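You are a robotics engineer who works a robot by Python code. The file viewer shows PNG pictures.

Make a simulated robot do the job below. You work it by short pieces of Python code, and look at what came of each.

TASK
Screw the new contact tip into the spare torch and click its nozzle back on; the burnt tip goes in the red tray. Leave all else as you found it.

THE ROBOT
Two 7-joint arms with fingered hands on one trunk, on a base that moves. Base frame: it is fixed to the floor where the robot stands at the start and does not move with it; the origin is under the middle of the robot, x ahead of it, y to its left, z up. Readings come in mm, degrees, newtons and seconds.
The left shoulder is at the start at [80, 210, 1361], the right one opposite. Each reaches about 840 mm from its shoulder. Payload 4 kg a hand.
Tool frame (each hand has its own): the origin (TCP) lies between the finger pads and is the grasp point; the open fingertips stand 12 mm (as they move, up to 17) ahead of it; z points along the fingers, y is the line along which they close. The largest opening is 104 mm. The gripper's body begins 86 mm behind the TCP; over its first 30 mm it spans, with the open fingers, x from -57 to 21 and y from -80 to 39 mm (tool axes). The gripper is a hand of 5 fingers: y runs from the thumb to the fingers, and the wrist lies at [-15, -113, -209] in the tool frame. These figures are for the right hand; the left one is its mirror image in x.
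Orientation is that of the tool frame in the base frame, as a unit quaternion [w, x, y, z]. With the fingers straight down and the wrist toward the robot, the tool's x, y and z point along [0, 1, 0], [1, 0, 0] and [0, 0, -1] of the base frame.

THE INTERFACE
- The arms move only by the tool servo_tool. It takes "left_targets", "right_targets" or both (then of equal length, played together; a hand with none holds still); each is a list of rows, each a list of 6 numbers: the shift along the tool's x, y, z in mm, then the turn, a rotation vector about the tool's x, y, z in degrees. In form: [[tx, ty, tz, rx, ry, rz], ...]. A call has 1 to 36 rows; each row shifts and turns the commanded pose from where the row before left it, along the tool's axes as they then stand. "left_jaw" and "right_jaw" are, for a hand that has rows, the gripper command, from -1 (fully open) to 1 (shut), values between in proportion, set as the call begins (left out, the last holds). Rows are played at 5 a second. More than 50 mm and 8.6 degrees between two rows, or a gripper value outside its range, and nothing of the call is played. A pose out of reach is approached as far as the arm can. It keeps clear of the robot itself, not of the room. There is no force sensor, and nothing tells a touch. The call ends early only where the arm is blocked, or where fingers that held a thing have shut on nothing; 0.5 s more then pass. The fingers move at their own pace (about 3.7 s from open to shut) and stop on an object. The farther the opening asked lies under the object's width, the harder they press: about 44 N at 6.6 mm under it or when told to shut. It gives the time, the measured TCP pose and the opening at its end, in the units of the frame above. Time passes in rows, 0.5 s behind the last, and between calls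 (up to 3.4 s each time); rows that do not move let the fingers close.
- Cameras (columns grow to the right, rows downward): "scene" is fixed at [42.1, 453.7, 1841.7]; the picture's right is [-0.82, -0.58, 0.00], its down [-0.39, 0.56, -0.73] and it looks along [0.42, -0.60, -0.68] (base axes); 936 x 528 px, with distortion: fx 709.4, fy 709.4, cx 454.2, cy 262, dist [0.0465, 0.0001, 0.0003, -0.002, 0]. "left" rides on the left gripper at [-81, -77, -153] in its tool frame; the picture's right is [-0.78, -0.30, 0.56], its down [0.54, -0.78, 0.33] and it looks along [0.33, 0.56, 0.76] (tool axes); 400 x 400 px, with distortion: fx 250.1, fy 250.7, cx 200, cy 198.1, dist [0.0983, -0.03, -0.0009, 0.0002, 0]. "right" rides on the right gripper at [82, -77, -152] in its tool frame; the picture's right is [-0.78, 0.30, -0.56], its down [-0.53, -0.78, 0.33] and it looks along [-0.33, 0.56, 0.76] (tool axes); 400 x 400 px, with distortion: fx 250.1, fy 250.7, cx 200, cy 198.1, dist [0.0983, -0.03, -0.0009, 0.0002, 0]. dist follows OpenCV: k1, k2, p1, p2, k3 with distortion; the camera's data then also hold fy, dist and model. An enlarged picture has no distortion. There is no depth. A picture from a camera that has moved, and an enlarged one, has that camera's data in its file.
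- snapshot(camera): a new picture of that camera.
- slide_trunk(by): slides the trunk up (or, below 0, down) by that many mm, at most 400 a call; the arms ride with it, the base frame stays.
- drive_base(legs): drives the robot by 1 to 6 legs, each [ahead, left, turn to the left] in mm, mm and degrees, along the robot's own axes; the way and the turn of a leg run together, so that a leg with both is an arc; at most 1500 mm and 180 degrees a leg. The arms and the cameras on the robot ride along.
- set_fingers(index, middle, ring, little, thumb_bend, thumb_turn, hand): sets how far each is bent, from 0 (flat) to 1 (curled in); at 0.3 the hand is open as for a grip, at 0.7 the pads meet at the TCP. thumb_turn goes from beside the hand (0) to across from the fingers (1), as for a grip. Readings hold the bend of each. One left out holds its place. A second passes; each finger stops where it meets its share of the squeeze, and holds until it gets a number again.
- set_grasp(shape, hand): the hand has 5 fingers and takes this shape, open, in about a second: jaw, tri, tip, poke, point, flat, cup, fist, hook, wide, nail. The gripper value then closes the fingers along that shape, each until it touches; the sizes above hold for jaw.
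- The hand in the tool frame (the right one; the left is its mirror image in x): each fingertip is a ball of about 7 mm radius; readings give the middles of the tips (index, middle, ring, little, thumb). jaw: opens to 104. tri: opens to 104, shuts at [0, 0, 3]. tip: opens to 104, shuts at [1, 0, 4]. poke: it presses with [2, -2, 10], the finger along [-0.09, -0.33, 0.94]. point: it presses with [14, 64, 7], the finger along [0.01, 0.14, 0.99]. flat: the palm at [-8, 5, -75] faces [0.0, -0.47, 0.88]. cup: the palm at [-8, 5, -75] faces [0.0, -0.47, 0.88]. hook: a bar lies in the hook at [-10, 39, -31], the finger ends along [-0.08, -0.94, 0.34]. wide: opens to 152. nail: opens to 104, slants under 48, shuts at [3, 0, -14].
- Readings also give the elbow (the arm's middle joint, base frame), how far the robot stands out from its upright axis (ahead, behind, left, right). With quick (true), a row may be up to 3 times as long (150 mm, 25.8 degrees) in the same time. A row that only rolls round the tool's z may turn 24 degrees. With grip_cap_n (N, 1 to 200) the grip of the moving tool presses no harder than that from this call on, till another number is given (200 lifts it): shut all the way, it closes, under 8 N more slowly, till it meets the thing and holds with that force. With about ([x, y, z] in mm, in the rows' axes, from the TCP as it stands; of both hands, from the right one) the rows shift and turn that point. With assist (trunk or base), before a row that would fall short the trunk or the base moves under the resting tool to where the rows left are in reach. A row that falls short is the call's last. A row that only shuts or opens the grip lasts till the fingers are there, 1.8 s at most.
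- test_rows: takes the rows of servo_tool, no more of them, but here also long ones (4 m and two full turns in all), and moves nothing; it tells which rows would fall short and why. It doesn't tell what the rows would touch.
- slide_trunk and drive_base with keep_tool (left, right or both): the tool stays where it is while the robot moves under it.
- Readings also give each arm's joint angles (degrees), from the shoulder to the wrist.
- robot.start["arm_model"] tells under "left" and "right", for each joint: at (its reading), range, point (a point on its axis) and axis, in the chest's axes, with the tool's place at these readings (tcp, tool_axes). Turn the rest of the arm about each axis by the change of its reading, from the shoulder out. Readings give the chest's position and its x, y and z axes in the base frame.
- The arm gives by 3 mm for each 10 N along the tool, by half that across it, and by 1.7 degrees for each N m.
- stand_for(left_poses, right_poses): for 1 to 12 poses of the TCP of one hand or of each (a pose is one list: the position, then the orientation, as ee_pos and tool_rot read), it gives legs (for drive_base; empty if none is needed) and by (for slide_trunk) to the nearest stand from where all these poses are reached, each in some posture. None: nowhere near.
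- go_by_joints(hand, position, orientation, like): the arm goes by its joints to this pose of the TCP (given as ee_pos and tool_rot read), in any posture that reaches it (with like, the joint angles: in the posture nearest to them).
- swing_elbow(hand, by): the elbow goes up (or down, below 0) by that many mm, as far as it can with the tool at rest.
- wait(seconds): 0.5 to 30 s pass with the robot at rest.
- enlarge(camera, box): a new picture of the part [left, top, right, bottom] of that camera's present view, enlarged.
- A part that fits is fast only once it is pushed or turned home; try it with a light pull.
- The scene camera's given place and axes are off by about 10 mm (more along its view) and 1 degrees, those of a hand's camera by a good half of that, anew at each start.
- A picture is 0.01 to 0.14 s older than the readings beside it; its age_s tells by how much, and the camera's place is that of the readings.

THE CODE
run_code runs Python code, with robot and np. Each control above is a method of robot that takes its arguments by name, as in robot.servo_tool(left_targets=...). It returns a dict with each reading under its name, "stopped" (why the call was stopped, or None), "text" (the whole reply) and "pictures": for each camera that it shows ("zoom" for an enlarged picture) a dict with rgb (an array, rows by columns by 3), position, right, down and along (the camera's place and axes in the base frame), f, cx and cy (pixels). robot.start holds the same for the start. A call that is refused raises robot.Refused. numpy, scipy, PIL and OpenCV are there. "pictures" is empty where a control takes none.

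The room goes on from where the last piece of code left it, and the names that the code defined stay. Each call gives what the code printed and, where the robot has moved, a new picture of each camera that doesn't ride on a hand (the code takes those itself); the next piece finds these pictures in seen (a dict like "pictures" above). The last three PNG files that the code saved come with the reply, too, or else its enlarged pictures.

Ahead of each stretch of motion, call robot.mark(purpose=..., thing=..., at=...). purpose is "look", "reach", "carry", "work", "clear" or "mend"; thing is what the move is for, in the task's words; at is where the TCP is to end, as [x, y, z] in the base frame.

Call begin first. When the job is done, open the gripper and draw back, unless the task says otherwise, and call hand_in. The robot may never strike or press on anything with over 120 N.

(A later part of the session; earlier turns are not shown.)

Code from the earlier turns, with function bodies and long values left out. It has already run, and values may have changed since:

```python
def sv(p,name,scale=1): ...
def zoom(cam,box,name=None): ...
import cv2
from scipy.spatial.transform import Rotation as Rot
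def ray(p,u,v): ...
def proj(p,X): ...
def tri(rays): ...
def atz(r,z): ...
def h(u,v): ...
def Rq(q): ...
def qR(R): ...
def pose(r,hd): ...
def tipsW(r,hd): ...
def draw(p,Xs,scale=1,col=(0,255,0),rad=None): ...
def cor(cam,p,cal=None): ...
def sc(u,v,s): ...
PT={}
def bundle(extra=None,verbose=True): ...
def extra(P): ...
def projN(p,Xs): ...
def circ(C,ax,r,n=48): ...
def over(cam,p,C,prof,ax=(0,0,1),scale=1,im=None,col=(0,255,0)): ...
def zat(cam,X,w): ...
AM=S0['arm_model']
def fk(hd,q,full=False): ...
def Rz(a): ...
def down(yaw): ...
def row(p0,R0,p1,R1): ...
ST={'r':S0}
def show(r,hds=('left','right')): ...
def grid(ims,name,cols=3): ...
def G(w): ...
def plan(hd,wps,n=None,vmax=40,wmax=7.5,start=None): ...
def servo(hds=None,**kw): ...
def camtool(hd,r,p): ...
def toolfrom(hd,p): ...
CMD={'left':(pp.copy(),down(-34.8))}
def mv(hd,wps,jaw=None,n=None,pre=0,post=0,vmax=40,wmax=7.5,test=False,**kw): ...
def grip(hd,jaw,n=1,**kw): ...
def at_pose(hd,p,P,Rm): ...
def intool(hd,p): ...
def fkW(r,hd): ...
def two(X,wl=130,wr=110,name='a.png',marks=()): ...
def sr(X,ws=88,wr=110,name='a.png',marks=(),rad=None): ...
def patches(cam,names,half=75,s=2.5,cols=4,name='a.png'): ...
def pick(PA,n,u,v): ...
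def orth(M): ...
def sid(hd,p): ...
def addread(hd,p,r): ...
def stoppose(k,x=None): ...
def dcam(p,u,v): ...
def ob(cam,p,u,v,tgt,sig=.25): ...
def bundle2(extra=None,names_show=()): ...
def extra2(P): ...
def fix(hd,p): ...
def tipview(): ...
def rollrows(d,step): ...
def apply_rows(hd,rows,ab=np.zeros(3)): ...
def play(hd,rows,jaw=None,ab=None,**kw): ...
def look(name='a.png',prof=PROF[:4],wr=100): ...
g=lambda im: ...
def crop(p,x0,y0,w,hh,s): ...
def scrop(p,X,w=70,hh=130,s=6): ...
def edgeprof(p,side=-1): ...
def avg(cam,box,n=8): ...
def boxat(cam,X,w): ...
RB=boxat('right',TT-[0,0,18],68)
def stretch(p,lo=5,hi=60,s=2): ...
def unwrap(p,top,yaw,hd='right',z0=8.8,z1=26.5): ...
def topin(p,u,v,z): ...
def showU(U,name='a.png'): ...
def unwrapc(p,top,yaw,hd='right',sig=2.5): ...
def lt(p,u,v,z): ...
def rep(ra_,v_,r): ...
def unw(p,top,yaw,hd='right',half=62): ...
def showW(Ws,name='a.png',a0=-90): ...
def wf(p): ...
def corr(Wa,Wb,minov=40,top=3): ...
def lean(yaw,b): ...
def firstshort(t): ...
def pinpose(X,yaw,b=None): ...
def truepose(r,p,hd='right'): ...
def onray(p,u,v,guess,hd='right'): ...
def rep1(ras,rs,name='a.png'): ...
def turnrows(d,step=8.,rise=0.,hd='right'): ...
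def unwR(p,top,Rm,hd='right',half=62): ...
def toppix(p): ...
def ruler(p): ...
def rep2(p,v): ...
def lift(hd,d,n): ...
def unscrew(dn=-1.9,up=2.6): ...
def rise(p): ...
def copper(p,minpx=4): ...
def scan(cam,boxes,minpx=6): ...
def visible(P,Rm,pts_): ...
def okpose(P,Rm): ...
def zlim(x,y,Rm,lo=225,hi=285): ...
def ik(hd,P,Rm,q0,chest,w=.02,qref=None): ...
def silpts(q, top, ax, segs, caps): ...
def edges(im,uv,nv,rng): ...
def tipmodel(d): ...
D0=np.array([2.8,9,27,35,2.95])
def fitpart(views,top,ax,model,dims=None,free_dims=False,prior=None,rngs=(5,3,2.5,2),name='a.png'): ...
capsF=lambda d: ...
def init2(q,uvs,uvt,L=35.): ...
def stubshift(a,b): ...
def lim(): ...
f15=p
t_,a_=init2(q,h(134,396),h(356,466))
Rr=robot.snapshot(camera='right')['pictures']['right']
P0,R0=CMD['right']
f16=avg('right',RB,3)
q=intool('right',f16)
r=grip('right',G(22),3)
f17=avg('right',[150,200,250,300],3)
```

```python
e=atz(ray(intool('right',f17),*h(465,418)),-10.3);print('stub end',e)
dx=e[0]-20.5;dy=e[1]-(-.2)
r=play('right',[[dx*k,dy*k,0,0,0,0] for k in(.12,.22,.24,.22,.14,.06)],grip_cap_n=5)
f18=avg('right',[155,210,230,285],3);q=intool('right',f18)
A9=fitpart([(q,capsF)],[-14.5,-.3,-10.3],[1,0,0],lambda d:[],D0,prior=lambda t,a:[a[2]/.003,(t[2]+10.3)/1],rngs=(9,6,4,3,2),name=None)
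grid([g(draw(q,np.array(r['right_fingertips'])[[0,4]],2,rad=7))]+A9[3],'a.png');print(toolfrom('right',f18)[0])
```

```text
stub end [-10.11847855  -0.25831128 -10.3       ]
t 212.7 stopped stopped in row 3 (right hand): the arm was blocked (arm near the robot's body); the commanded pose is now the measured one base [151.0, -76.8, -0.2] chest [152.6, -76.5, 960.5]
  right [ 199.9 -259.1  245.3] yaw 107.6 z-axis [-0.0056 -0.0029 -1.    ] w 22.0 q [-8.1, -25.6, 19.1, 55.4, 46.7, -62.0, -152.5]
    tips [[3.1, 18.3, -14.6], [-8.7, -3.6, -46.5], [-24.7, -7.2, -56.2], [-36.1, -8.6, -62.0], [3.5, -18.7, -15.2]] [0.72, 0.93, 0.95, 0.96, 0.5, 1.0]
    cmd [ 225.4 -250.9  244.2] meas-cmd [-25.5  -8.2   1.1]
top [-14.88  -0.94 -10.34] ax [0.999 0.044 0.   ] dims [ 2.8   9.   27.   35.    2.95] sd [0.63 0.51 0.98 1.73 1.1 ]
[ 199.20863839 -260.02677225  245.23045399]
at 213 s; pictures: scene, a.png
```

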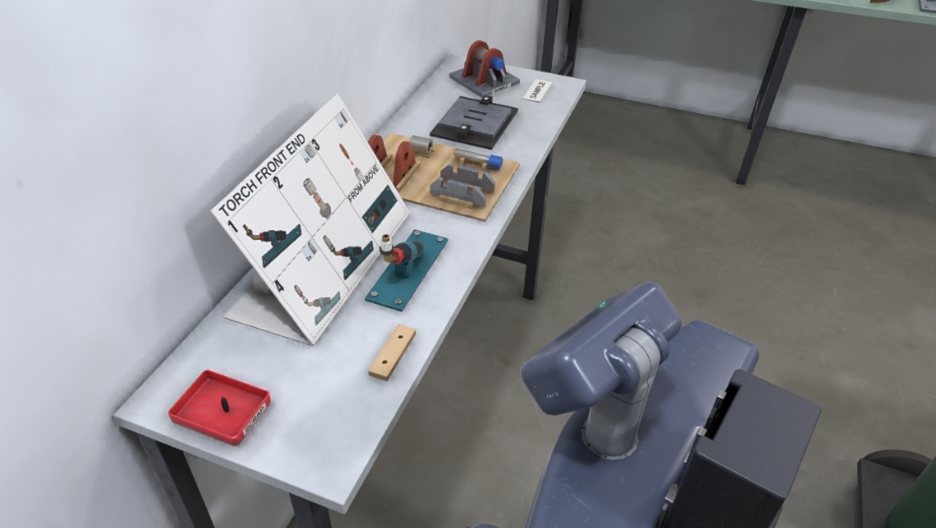

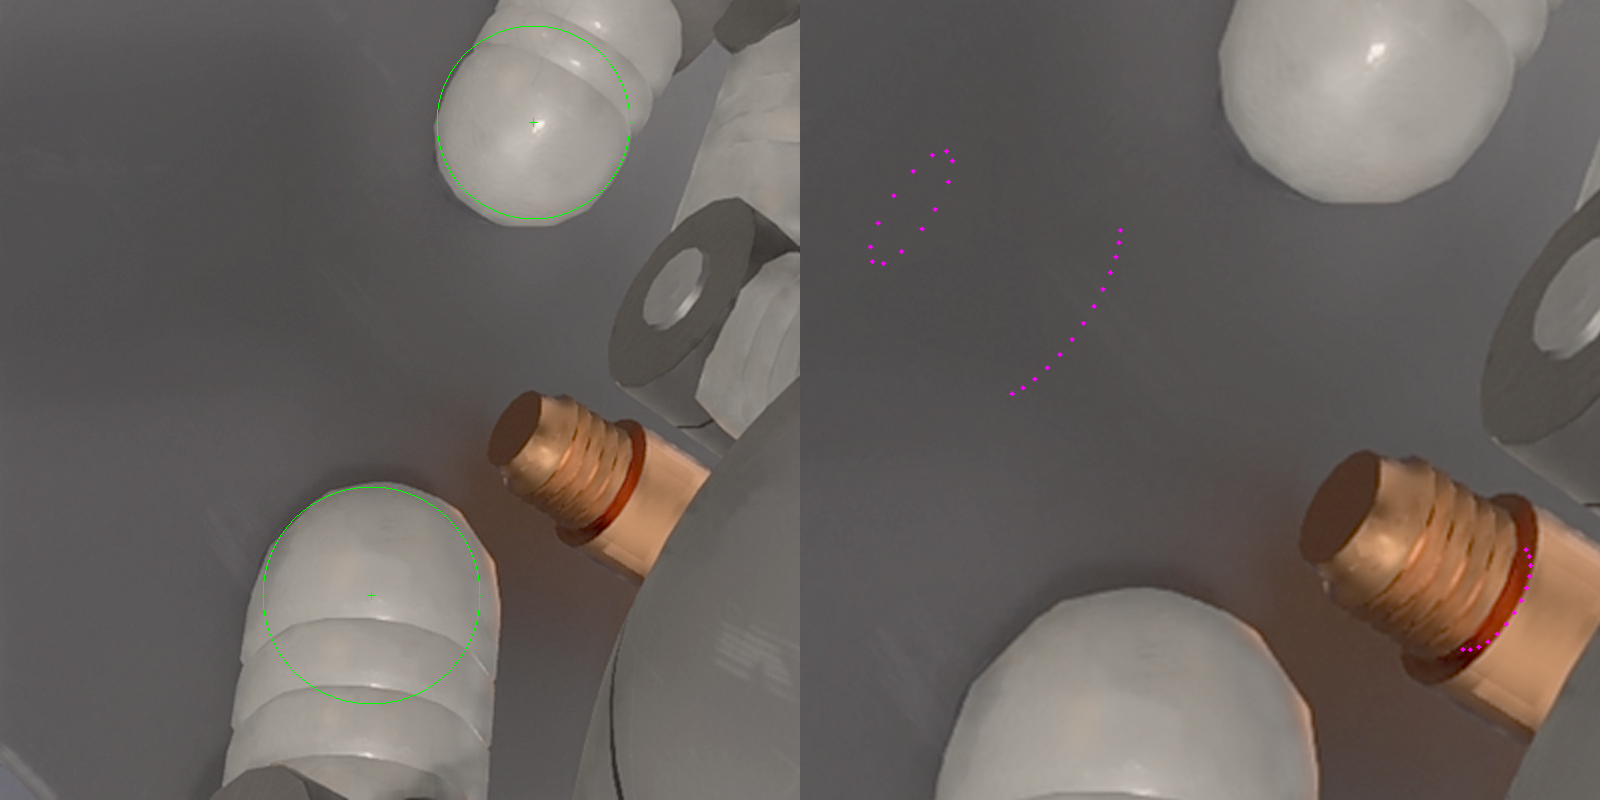

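```python
CMD['right']=truepose(r,f18)
e=atz(ray(intool('right',f18),*h(513,428)),-9.0);print('stub end',e)
r=grip('right',G(46),1,grip_cap_n=30)
r=robot.set_fingers(index=.85,thumb_turn=.65,hand='right');ST['r']=r;show(r,['right'])
r=robot.wait(seconds=.5);ST['r']=r;show(r,['right']);lim()
dx=e[0]-20.5;dy=e[1]-(-8.5)
rows=[[dx*k,dy*k,1.9*k,0,0,0] for k in(.2,.35,.33,.12)]
print(robot.test_rows(right_targets=rows)['text'])
```

```text
stub end [-6.24171242 -0.4255926  -9.        ]
t 213.4 stopped None base [151.0, -76.8, -0.2] chest [152.6, -76.5, 960.5]
  right [ 199.9 -259.2  245.3] yaw 107.7 z-axis [-0.0036 -0.0026 -1.    ] w 44.6 q [-8.1, -25.5, 19.1, 55.4, 46.7, -62.0, -152.5]
    tips [[0.8, 29.1, -14.5], [-8.7, -3.6, -46.5], [-24.7, -7.2, -56.2], [-36.1, -8.6, -62.0], [1.6, -30.9, -14.1]] [0.6, 0.93, 0.95, 0.96, 0.39, 1.0]
    meas-cmd [0.3 0.4 0. ]
t 214.7 stopped None base [151.0, -76.8, -0.2] chest [152.6, -76.5, 960.5]
  right [ 200.  -259.2  245.2] yaw 107.5 z-axis [-0.004  -0.0006 -1.    ] w 37.6 q [-8.1, -25.5, 19.2, 55.4, 46.7, -62.0, -152.5]
    tips [[5.9, -0.4, -15.3], [-8.7, -3.6, -46.5], [-24.7, -7.2, -56.2], [-36.1, -8.6, -62.0], [46.6, -30.1, -24.8]] [0.78, 0.93, 0.95, 0.96, 0.39, 0.68]
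t 215.2 stopped None base [151.0, -76.8, -0.2] chest [152.6, -76.5, 960.5]
  right [ 199.9 -259.2  245.3] yaw 107.6 z-axis [-0.0056 -0.0029 -1.    ] w 34.8 q [-8.1, -25.6, 19.1, 55.4, 46.7, -62.0, -152.5]
    tips [[4.6, -13.1, -24.1], [-8.7, -3.6, -46.5], [-24.7, -7.2, -56.2], [-36.1, -8.6, -62.0], [50.9, -30.6, -27.7]] [0.84, 0.93, 0.95, 0.96, 0.4, 0.62]
   can go down 4.0
every row is in reach
right fingertips at the last pose, as now bent (base frame): [[222.0, -258.0, 267.0], [232.0, -245.0, 290.0], [249.0, -243.0, 298.0], [259.0, -240.0, 305.0], [183.0, -288.0, 270.0]]
at 215 s; pictures: scene
```

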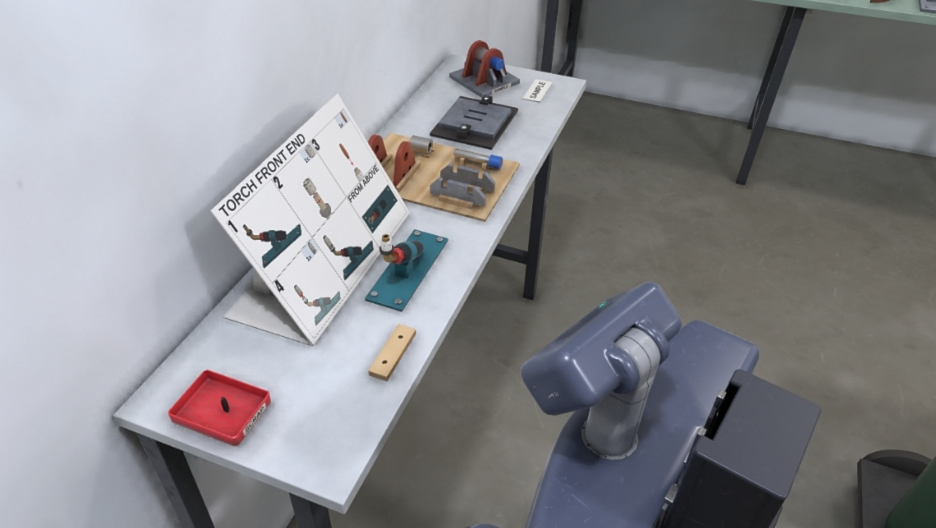

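```python
r=robot.set_fingers(index=.9,hand='right');ST['r']=r
dy=e[1]+11
r=play('right',[[dx*k,dy*k,1.7*k,0,0,0] for k in(.2,.35,.33,.12)])
if not r['stopped']:
    r=grip('right',G(46),2)
f19=avg('right',[140,205,240,305],3);q=intool('right',f19)
grid([g(draw(q,list(np.array(r['right_fingertips'])[[0,4]])+[[20.5,-11,-10.7],[-14.5,-11,-10.7]],2))],'a.png');print(toolfrom('right',f19)[0])
```

```text
t 217.2 stopped None base [151.0, -76.8, -0.2] chest [152.7, -76.4, 960.5]
  right [ 221.8 -240.9  242.9] yaw 107.6 z-axis [-0.0056 -0.0029 -1.    ] w 34.9 q [-7.5, -23.2, 15.1, 55.3, 45.8, -60.9, -148.1]
    tips [[3.8, -15.9, -37.8], [-8.7, -3.6, -46.5], [-24.7, -7.2, -56.2], [-36.1, -8.6, -62.0], [51.7, -29.3, -26.3]] [0.9, 0.93, 0.95, 0.96, 0.4, 0.61]
    cmd [ 221.8 -241.4  243.4] meas-cmd [-0.   0.5 -0.5]
t 218.1 stopped None base [151.0, -76.8, -0.2] chest [152.7, -76.4, 960.5]
  right [ 220.7 -240.8  243.6] yaw 107.6 z-axis [-0.004  -0.0006 -1.    ] w 44.0 q [-7.5, -23.3, 15.1, 55.4, 45.8, -61.0, -148.1]
    tips [[0.6, 29.2, -14.2], [-8.7, -3.6, -46.5], [-24.7, -7.2, -56.2], [-36.1, -8.6, -62.0], [1.5, -30.8, -15.7]] [0.62, 0.93, 0.95, 0.96, 0.4, 1.0]
    meas-cmd [-1.1  0.6  0.2]
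[ 219.94756949 -242.68596839  243.70245704]
at 218 s; pictures: scene, a.png
```

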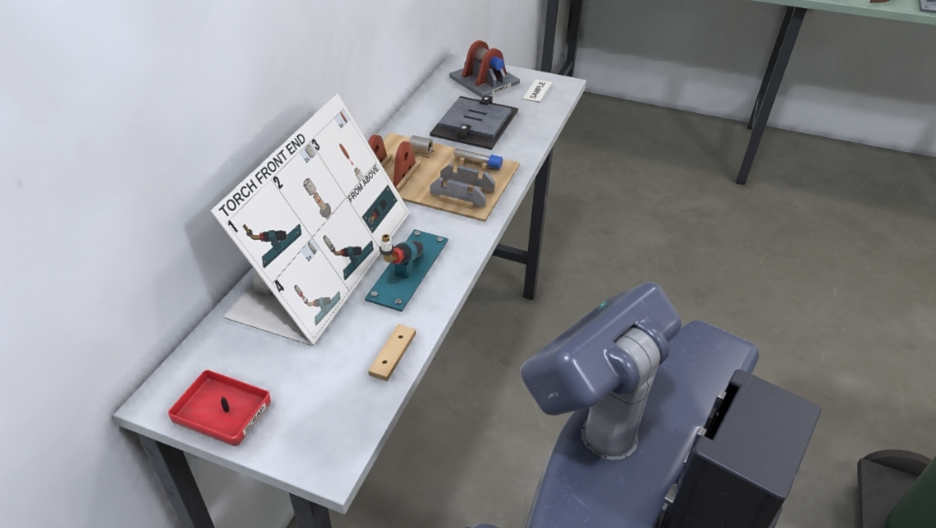

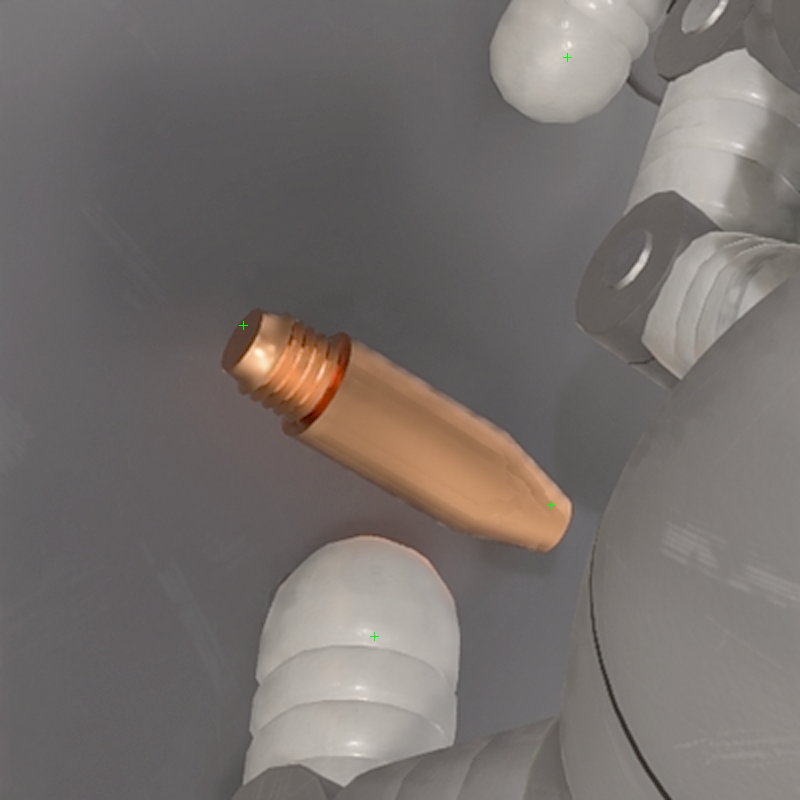

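```python
import inspect
print(RB)
p=zoom('right',[100,120,300,320])
```

```text
[149, 217, 217, 285]
at 218 s; pictures: 777_zoom.png
```

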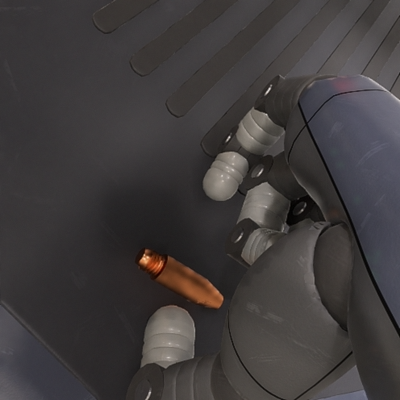

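```python
robot.mark(purpose='mend',thing='new contact tip',at=[220.5,-241.5,243.6])
r=grip('right',1,10,grip_cap_n=5)
p=zoom('right',[100,150,260,310])
```

```text
t 222.2 stopped None base [151.0, -76.8, -0.2] chest [152.7, -76.4, 960.5]
  right [ 221.1 -240.8  243.4] yaw 107.8 z-axis [-0.0043  0.0014 -1.    ] w 3.9 q [-7.6, -23.2, 15.1, 55.3, 45.9, -61.0, -148.1]
    tips [[4.7, 5.2, -12.2], [-9.8, -2.9, -56.9], [-24.9, -5.8, -63.4], [-35.6, -6.4, -68.7], [3.6, -14.7, -15.6]] [0.76, 1.0, 1.0, 1.0, 0.5, 1.0]
    meas-cmd [-0.7  0.6 -0. ]
at 222 s; pictures: scene, 779_zoom.png
```

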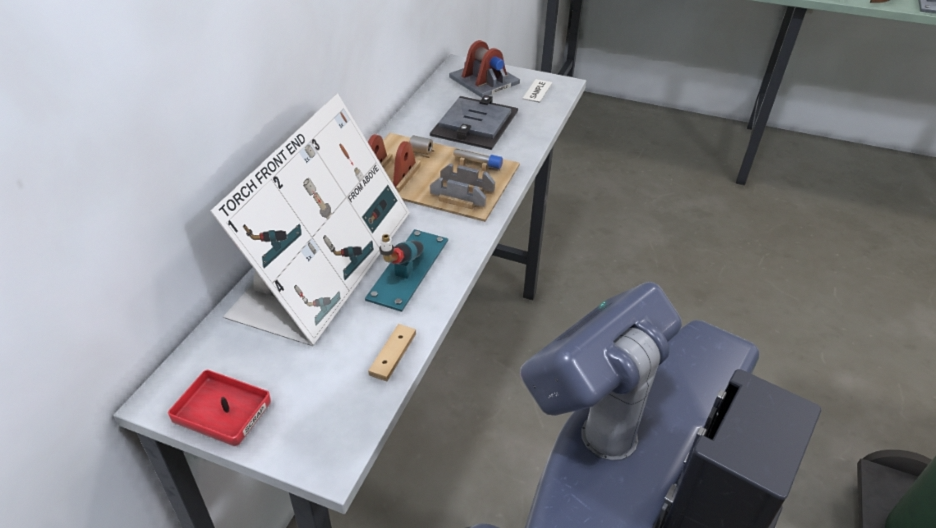

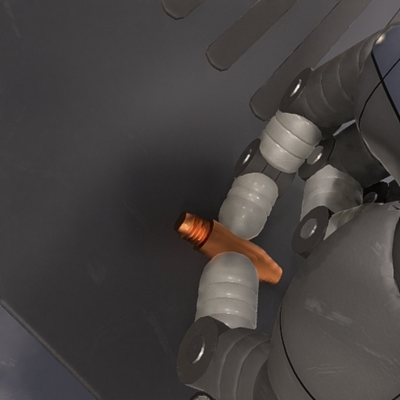

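```python
NB=[158,212,228,282]
pa=avg('right',NB,6)
grid([g(draw(pa,[],2))],'a.png')
```

```text
at 222 s; pictures: a.png
```

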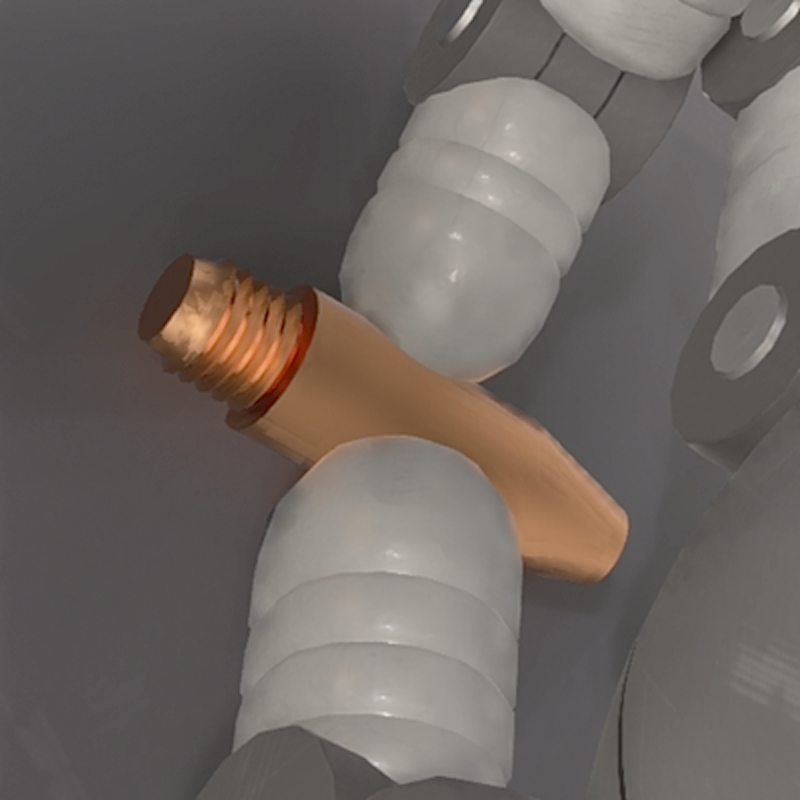

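```python
r=play('right',lift('right',[0,0,16],2))
pb=avg('right',NB,6)
grid([g(draw(pa,[],2)),g(draw(pb,[],2))],'a.png')
```

```text
t 223.0 stopped None base [151.0, -76.8, -0.2] chest [152.6, -76.4, 960.5]
  right [ 221.  -241.1  258.6] yaw 107.6 z-axis [-0.0059 -0.0009 -1.    ] w 3.9 q [-7.4, -25.9, 14.5, 60.8, 45.5, -62.9, -145.7]
    tips [[4.7, 5.2, -12.2], [-9.8, -2.9, -56.9], [-24.9, -5.8, -63.4], [-35.6, -6.4, -68.7], [3.6, -14.7, -15.6]] [0.76, 1.0, 1.0, 1.0, 0.5, 1.0]
    cmd [ 221.8 -241.4  259.4] meas-cmd [-0.8  0.3 -0.8]
at 223 s; pictures: scene, a.png
```

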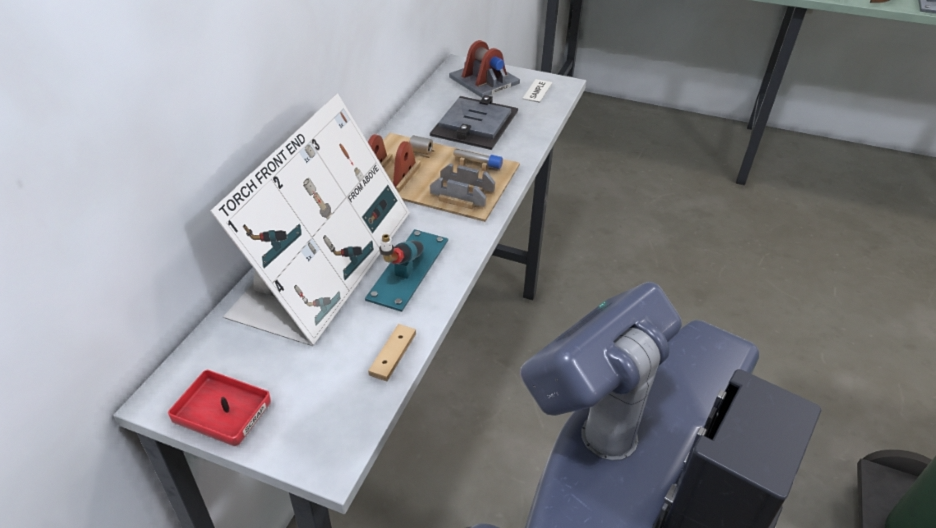

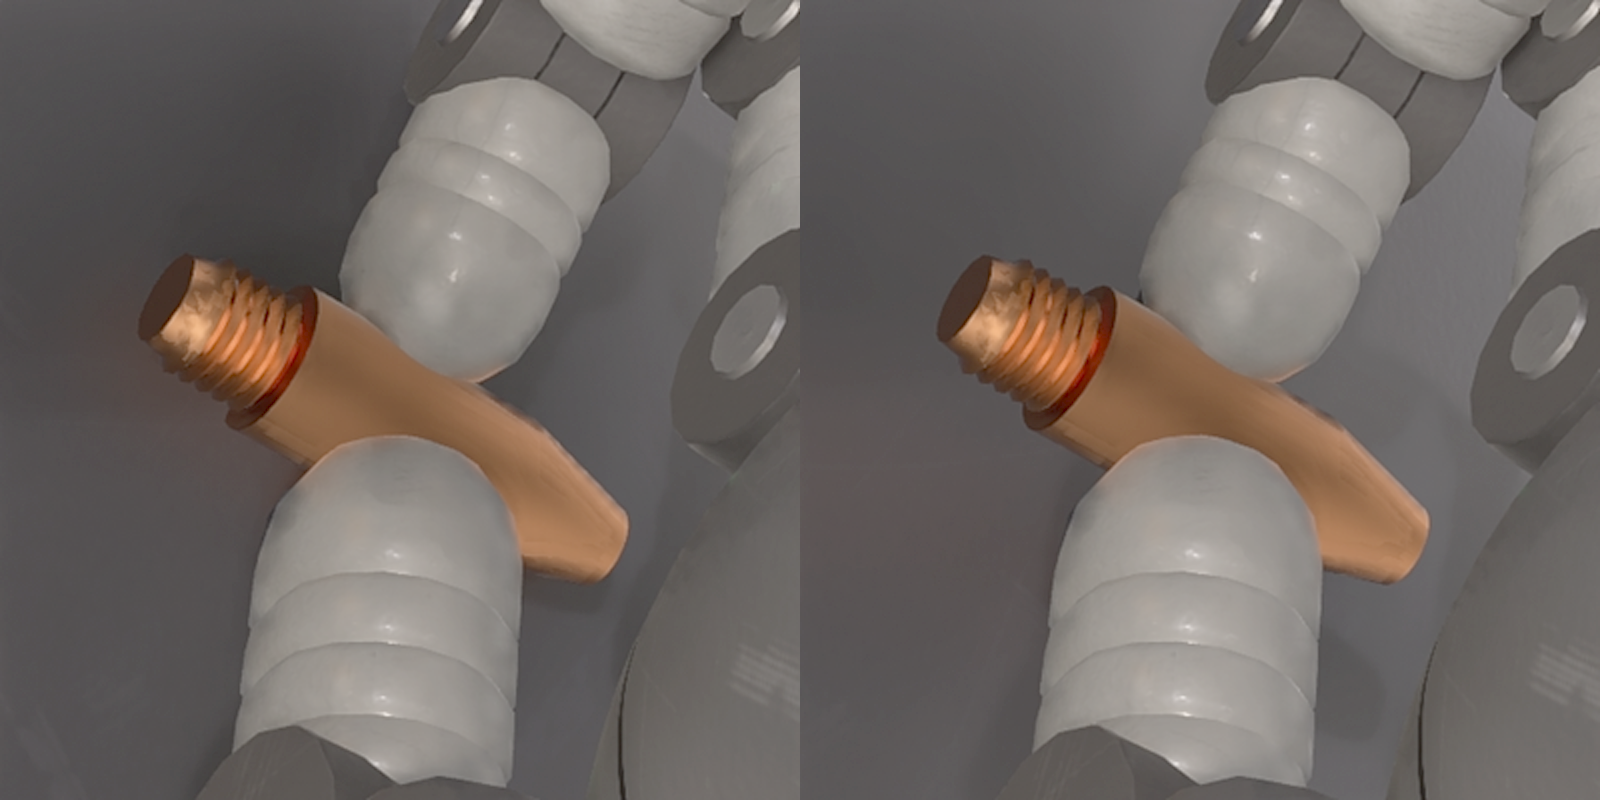

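```python
r=robot.wait(seconds=5);ST['r']=r;show(r,['right'])
pc=avg('right',NB,6)
def shift(a,b,box):
    x0,y0,x1,y1=box
    A=cv2.cvtColor(a['f32'],cv2.COLOR_RGB2GRAY)[y0:y1,x0:x1];B=cv2.cvtColor(b['f32'],cv2.COLOR_RGB2GRAY)[y0:y1,x0:x1]
    W=np.eye(2,3,dtype=np.float32)
    cc,W=cv2.findTransformECC(A,B,W,cv2.MOTION_TRANSLATION,(3,200,1e-6),None,3);return W[:,2].round(2),round(cc,3)
def creep(a,b): print('thread',shift(a,b,(60,120,160,215)),'cone',shift(a,b,(265,220,325,300)),'finger',shift(a,b,(200,50,300,150)),'thumb',shift(a,b,(120,260,240,360)))
creep(pa,pb);creep(pb,pc)
grid([g(draw(pb,[],2)),g(draw(pc,[],2))],'a.png')
```

```text
t 228.0 stopped None base [151.0, -76.8, -0.2] chest [152.7, -76.4, 960.5]
  right [ 221.2 -241.1  258.3] yaw 107.7 z-axis [-0.004  -0.0006 -1.    ] w 4.7 q [-7.4, -25.9, 14.5, 60.6, 45.6, -62.9, -145.8]
    tips [[5.0, 5.0, -14.0], [-9.8, -2.9, -56.9], [-24.9, -5.8, -63.4], [-35.6, -6.4, -68.7], [3.6, -14.7, -15.6]] [0.76, 1.0, 1.0, 1.0, 0.5, 1.0]
thread (array([-1.13,  0.83], dtype=float32), 0.976) cone (array([0.99, 0.08], dtype=float32), 0.961) finger (array([-0.04, -0.21], dtype=float32), 0.97) thumb (array([ 0.05, -0.12], dtype=float32), 0.995)
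thread (array([-0.86,  2.58], dtype=float32), 0.973) cone (array([-1.4 , -3.19], dtype=float32), 0.966) finger (array([-4.29, -3.23], dtype=float32), 0.959) thumb (array([-0.75,  0.2 ], dtype=float32), 0.995)
at 228 s; pictures: scene, a.png
```

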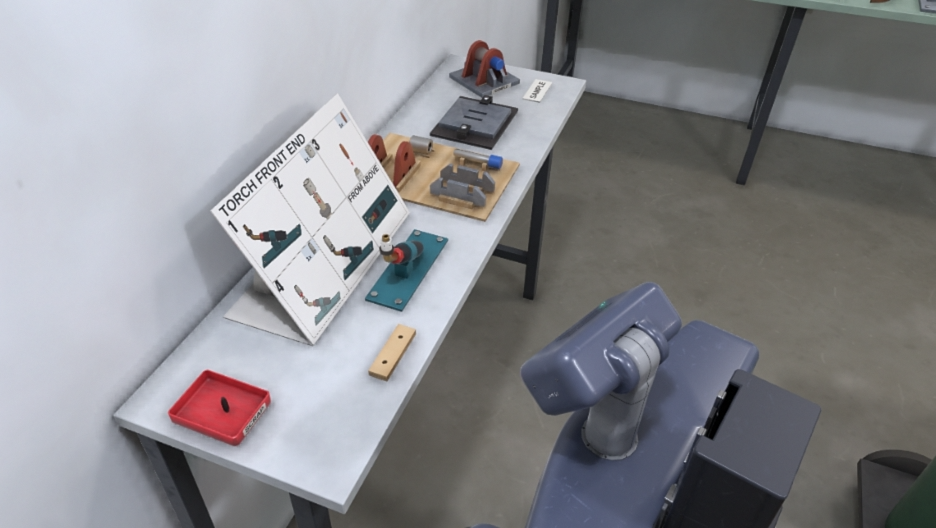

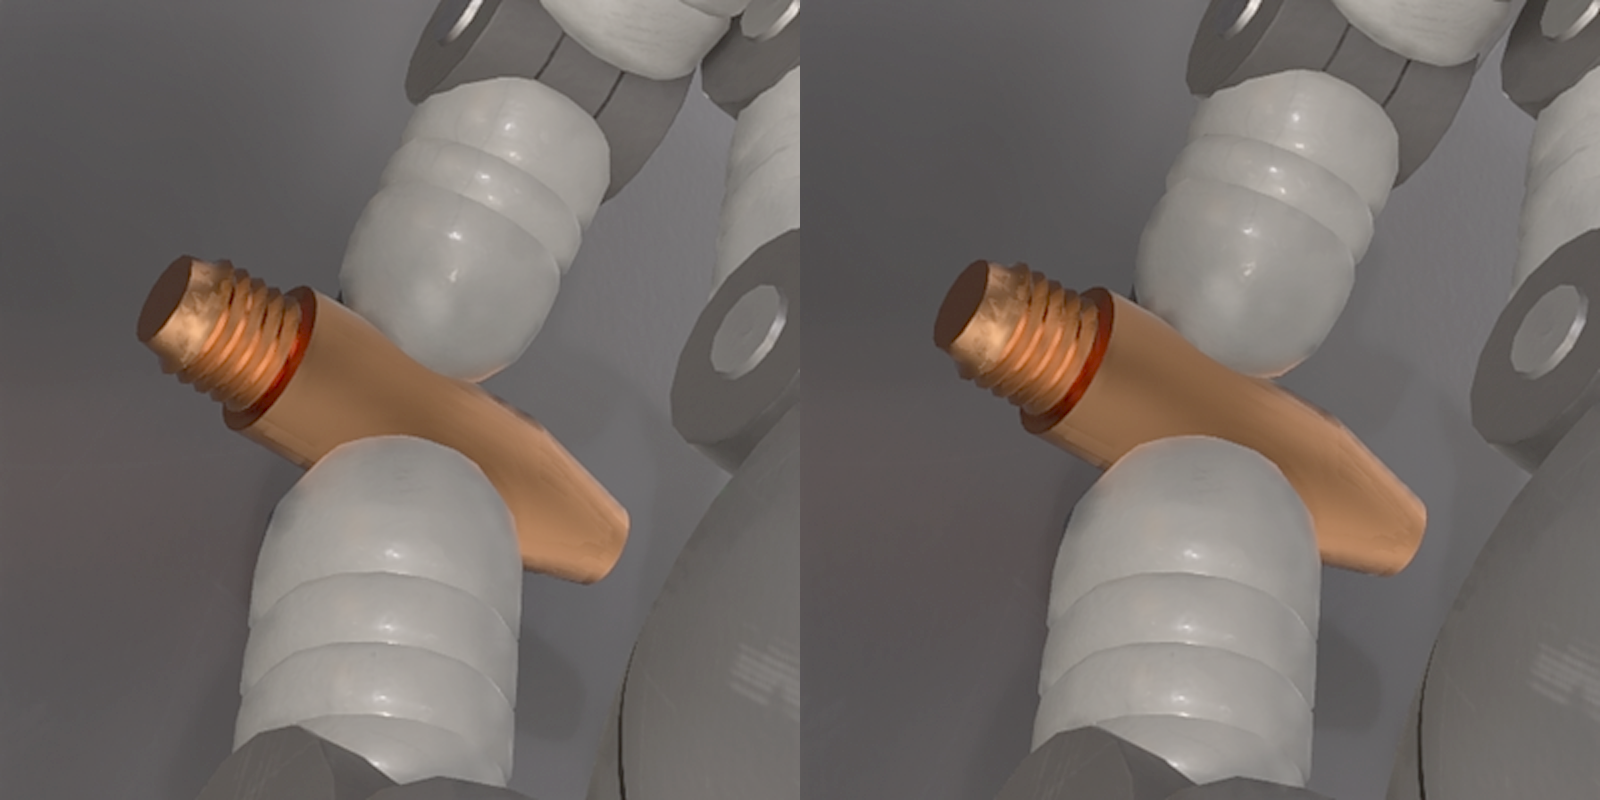

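```python
r=robot.wait(seconds=4);ST['r']=r;show(r,['right'])
pd_=avg('right',NB,6);creep(pc,pd_)
grid([g(draw(pc,[],2)),g(draw(pd_,[],2))],'a.png')
```

```text
t 232.0 stopped None base [151.0, -76.8, -0.2] chest [152.7, -76.4, 960.5]
  right [ 221.2 -241.1  258.3] yaw 107.7 z-axis [-0.004  -0.0006 -1.    ] w 4.1 q [-7.4, -25.9, 14.5, 60.6, 45.6, -62.9, -145.8]
    tips [[5.4, 4.5, -13.7], [-9.8, -2.9, -56.9], [-24.9, -5.8, -63.4], [-35.6, -6.4, -68.7], [3.6, -14.7, -15.6]] [0.76, 1.0, 1.0, 1.0, 0.5, 1.0]
thread (array([-3.17, -6.85], dtype=float32), 0.93) cone (array([-1.03,  9.66], dtype=float32), 0.964) finger (array([5.26, 4.41], dtype=float32), 0.951) thumb (array([-4.85, -2.84], dtype=float32), 0.992)
at 232 s; pictures: scene, a.png
```

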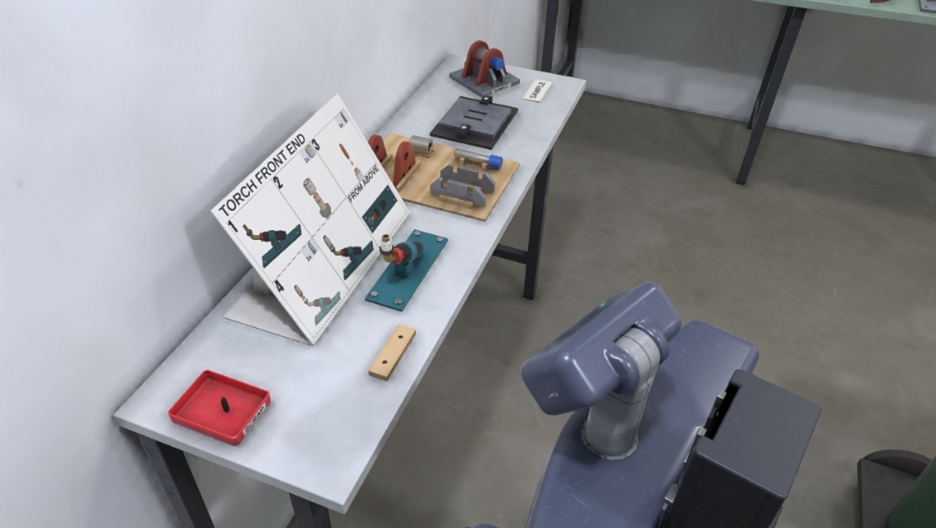

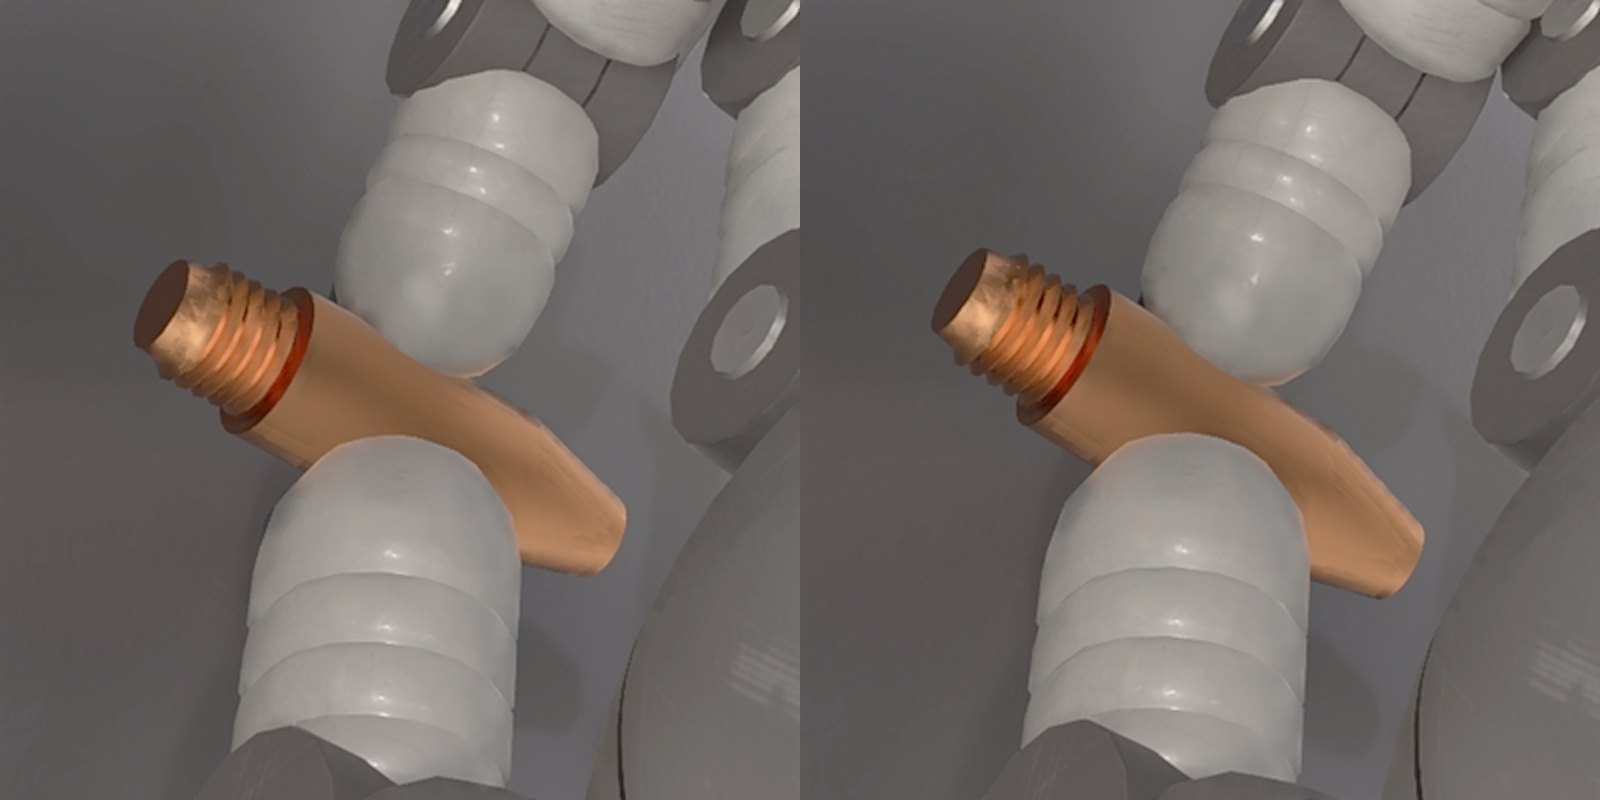

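```python
def fit_in_hand(p,top,ax,name='a.png'):
    q=intool('right',p)
    t,a,d,ims=fitpart([(q,capsF)],top,ax,tipmodel,dims=D0,name=name,rngs=(8,5,3,2.5,2));return t,a,ims[0]
def init_from(p,uvs,uvt):
    q=intool('right',p);return init2(q,h(*uvs),h(*uvt))
out=[];fits=[]
for p_,s_,t_ in [(pa,(167,297),(606,547)),(pc,(162,303),(604,540)),(pd_,(160,291),(600,563))]:
    t0,a0=init_from(p_,s_,t_);print('init',t0.round(1),a0.round(3))
    t,a,im=fit_in_hand(p_,t0,a0,None);out.append(im);fits.append((t,a))
    s=(4.3-t[0])/a[0];print(' at pinch',(t+s*a).round(2),'s',round(s,1))
q=intool('right',pd_);tips=np.array(ST['r']['right_fingertips'])
out.append(g(draw(q,[tips[0],tips[4]],2,rad=7)))
grid(out,'a.png')
```

```text
init [-13.1  -5.7 -12.8] [ 1.    -0.021  0.   ]
top [-14.15  -4.66 -10.29] ax [ 1.    -0.013  0.013] dims [ 2.8   9.   27.   35.    2.95] sd [0.08 0.06 0.13 0.05 0.13]
 at pinch [  4.3   -4.9  -10.05] s 18.5
init [-13.1  -5.1 -12.3] [ 0.999 -0.046  0.   ]
top [-13.8   -4.22 -10.35] ax [ 0.999 -0.047  0.002] dims [ 2.8   9.   27.   35.    2.95] sd [0.08 0.06 0.13 0.04 0.12]
 at pinch [  4.3   -5.06 -10.31] s 18.1
init [-11.7  -7.8 -14.8] [1.    0.015 0.   ]
top [-13.74  -6.04 -11.03] ax [0.998 0.041 0.055] dims [ 2.8   9.   27.   35.    2.95] sd [0.07 0.05 0.11 0.04 0.13]
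 at pinch [  4.3   -5.29 -10.04] s 18.1
at 232 s; pictures: none, as the robot has not moved
```

```python
grid(out[2:],'a.png')
```

```text
at 232 s; pictures: a.png
```

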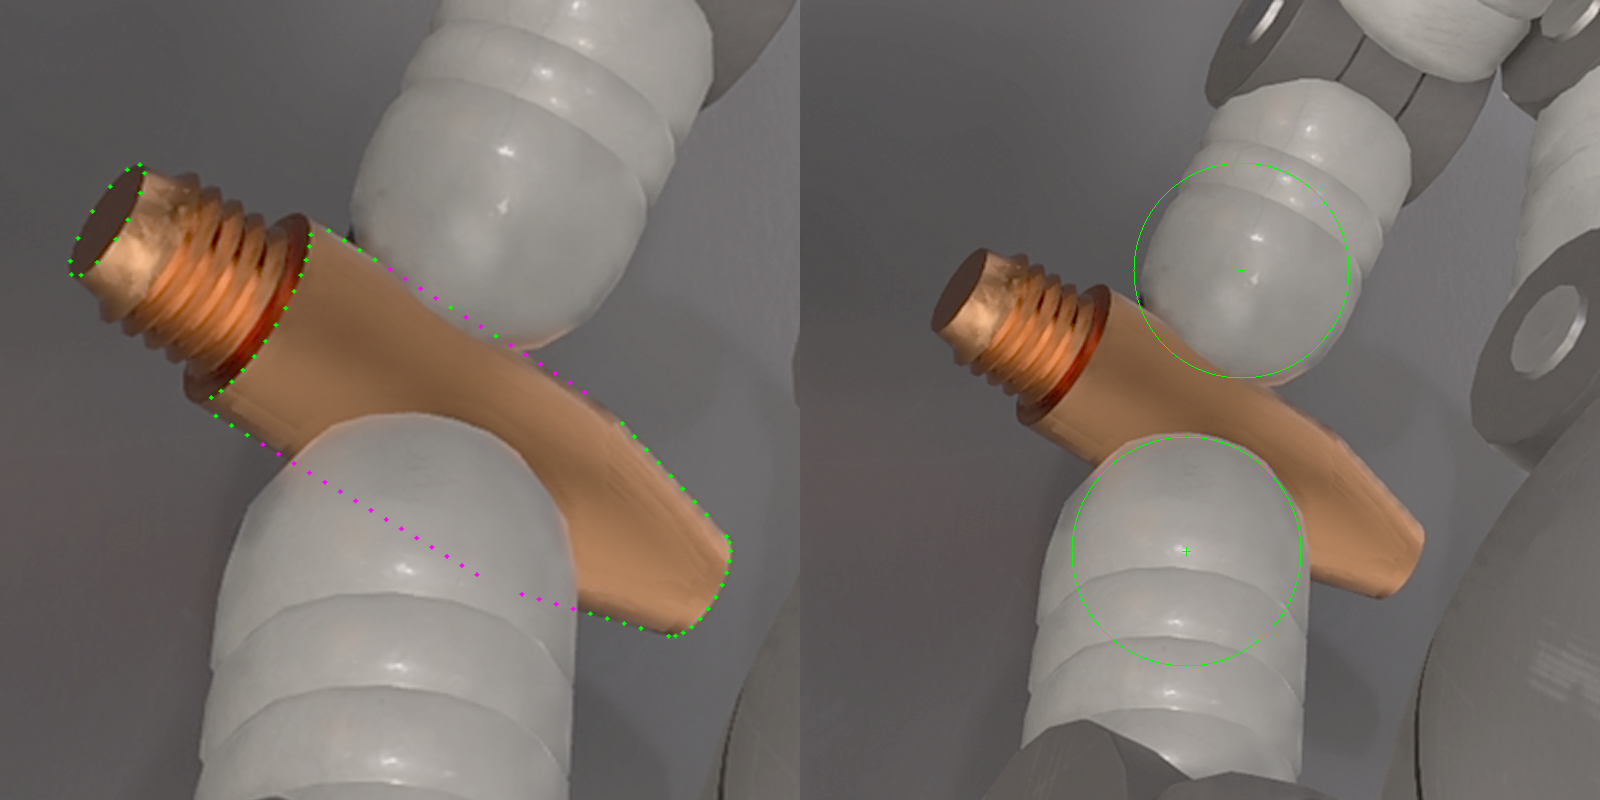

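```python
print({k:np.round(v,1).tolist() for k,v in PT.items()})
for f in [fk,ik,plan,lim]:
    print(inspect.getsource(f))
ps=avg('scene',[330,215,486,315],4)
grid([g(ps['rgb'])],'a.png')
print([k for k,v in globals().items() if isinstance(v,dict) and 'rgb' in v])
```

```text
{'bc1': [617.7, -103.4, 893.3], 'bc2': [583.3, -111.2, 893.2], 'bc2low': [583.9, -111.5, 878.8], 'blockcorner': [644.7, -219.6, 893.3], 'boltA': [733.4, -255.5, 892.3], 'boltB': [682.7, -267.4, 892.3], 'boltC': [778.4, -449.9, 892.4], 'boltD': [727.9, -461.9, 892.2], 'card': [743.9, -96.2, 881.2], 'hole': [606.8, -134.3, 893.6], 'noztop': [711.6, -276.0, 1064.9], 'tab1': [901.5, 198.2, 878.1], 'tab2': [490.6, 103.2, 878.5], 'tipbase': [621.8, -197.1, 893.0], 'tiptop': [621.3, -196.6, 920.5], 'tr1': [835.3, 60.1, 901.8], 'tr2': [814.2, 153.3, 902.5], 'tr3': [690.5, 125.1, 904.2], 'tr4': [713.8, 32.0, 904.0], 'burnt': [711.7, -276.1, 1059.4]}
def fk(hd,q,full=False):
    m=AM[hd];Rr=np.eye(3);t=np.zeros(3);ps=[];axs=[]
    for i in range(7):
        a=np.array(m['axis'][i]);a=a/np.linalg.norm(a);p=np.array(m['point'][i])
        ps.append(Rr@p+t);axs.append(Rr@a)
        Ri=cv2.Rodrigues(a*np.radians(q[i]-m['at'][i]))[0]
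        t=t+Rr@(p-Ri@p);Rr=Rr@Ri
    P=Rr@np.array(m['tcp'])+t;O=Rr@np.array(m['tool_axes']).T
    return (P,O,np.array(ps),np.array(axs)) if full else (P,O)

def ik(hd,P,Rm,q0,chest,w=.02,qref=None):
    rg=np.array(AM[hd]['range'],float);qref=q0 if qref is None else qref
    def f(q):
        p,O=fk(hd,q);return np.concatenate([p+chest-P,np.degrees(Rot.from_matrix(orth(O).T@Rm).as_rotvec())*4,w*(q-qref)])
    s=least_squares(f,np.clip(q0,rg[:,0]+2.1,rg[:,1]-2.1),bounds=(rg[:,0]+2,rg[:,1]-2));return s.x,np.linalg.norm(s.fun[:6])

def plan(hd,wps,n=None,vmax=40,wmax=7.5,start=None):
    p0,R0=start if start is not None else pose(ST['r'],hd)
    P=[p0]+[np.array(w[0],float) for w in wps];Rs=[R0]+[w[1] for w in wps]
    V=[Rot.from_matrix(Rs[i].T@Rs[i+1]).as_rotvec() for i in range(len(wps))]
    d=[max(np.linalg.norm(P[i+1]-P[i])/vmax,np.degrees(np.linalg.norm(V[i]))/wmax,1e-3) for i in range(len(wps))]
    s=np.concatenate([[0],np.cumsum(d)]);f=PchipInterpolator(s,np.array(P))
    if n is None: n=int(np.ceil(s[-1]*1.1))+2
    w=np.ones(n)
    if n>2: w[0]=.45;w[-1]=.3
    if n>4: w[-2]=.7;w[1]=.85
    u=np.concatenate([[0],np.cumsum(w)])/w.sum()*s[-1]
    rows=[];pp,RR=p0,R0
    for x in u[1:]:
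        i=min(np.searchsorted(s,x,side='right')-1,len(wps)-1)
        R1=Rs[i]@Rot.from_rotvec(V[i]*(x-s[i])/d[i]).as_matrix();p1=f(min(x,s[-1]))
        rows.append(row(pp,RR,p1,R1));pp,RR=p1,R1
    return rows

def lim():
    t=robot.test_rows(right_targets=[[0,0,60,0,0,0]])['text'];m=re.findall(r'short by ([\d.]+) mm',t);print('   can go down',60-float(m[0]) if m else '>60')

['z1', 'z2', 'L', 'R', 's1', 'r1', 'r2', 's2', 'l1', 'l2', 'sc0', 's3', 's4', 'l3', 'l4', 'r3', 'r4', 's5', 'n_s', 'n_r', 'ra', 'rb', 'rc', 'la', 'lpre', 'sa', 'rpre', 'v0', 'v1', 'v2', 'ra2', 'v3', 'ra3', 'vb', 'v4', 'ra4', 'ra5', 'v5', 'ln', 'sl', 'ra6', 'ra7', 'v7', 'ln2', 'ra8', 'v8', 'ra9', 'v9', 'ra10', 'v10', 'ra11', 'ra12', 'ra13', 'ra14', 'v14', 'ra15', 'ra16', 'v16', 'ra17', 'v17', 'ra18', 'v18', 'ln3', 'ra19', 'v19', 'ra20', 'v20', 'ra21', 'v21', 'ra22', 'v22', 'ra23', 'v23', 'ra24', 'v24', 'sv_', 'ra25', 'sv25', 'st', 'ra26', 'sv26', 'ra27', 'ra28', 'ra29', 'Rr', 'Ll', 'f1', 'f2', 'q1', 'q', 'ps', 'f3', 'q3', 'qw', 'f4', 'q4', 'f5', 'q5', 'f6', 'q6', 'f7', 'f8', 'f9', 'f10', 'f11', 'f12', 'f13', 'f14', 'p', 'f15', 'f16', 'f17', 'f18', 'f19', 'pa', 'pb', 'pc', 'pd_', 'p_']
at 232 s; pictures: a.png
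```

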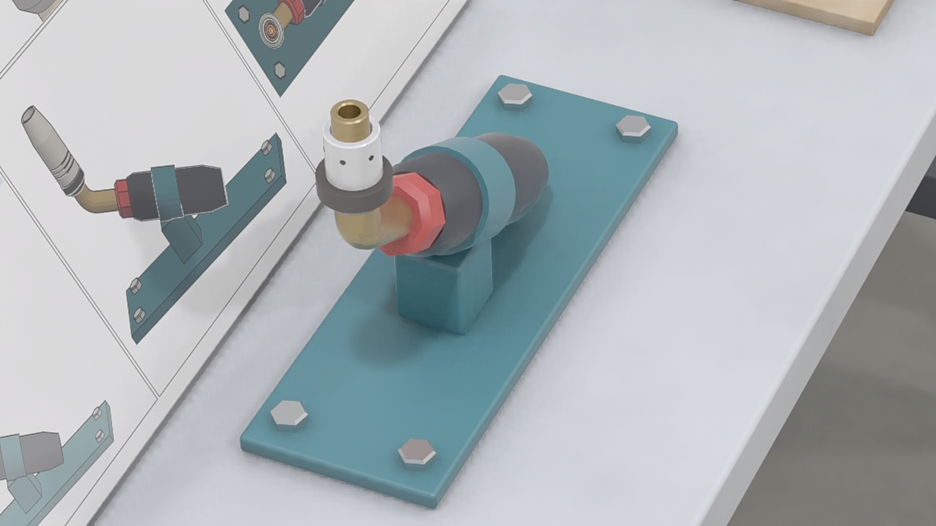

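```python
CH0=np.array([152.7,-76.4,1360.5])
keep=CMD['right']
for yaw in (110,130,145):
    Rm=lean(yaw,-90);Pt=np.array([711.7,-276.1,1031.7+25])-Rm@np.array([21.2,-4.6,-9.1])
    dz=np.array([0,0,-400.])
    print(yaw,Pt.round(1))
    mv('right',[(np.array([330,-270,860])+dz,lean(110,-30)),(np.array([500,-290,1070])+dz,lean((110+yaw)/2,-70)),(Pt+dz,Rm)],test=True)
    print(ik('right',Pt,Rm,np.array(ST['r']['right_joint angles']),CH0))
print(AM['right']['range'])
```

```text
110 [ 718.7 -268.7 1077.9]
22 right hand would fall short: row 21 (row 21: joint 7 at its end (1 is at the shoulder); short by 28.0 mm and 3.0 degrees; another posture of the arm reaches the last pose; with assist the robot looks for a place from which the rows are in reach)
right fingertips at the last pose, as now bent (base frame): [[704.0, -271.0, 674.0], [666.0, -292.0, 688.0], [660.0, -297.0, 704.0], [655.0, -299.0, 715.0], [709.0, -289.0, 676.0]]
(array([  36.65237358,   17.01570001,  -14.52190319,   79.08563238,   89.86562148,  -78.93919201, -170.        ]), np.float64(21.930464353291768))
130 [ 715.7 -266.7 1077.9]
22 right hand would fall short: row 19, 20, 21, 22 (row 19: joint 1, 7 at its end (1 is at the shoulder); short by 5.0 mm and 1.0 degrees; another posture of the arm reaches the last pose; with assist the robot looks for a place from which the rows are in reach)
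right fingertips at the last pose, as now bent (base frame): [[702.0, -273.0, 674.0], [673.0, -306.0, 688.0], [670.0, -313.0, 704.0], [666.0, -316.0, 715.0], [713.0, -288.0, 676.0]]
(array([  30.34565332,   29.65440085,   -6.05740015,   64.17483868,   89.96100674,  -99.63346154, -170.        ]), np.float64(38.425665555423954))
145 [ 713.2 -266.  1077.9]
22 right hand would fall short: row 19, 20, 21, 22 (row 19: joint 1, 7 at its end (1 is at the shoulder); short by 33.0 mm and 4.0 degrees; another posture of the arm reaches the last pose; with assist the robot looks for a place from which the rows are in reach)
right fingertips at the last pose, as now bent (base frame): [[701.0, -276.0, 673.0], [682.0, -315.0, 687.0], [681.0, -322.0, 703.0], [678.0, -327.0, 714.0], [716.0, -287.0, 675.0]]
(array([  28.21492137,   37.94243649,   -5.08766259,   53.74035527,   89.97915925, -111.23169598, -170.        ]), np.float64(56.979249315448634))
[[-107.0, 107.0], [-66.0, 124.0], [-147.0, 147.0], [2.0, 147.0], [-164.0, 164.0], [-115.0, 115.0], [-172.0, 172.0]]
at 232 s; pictures: scene
```

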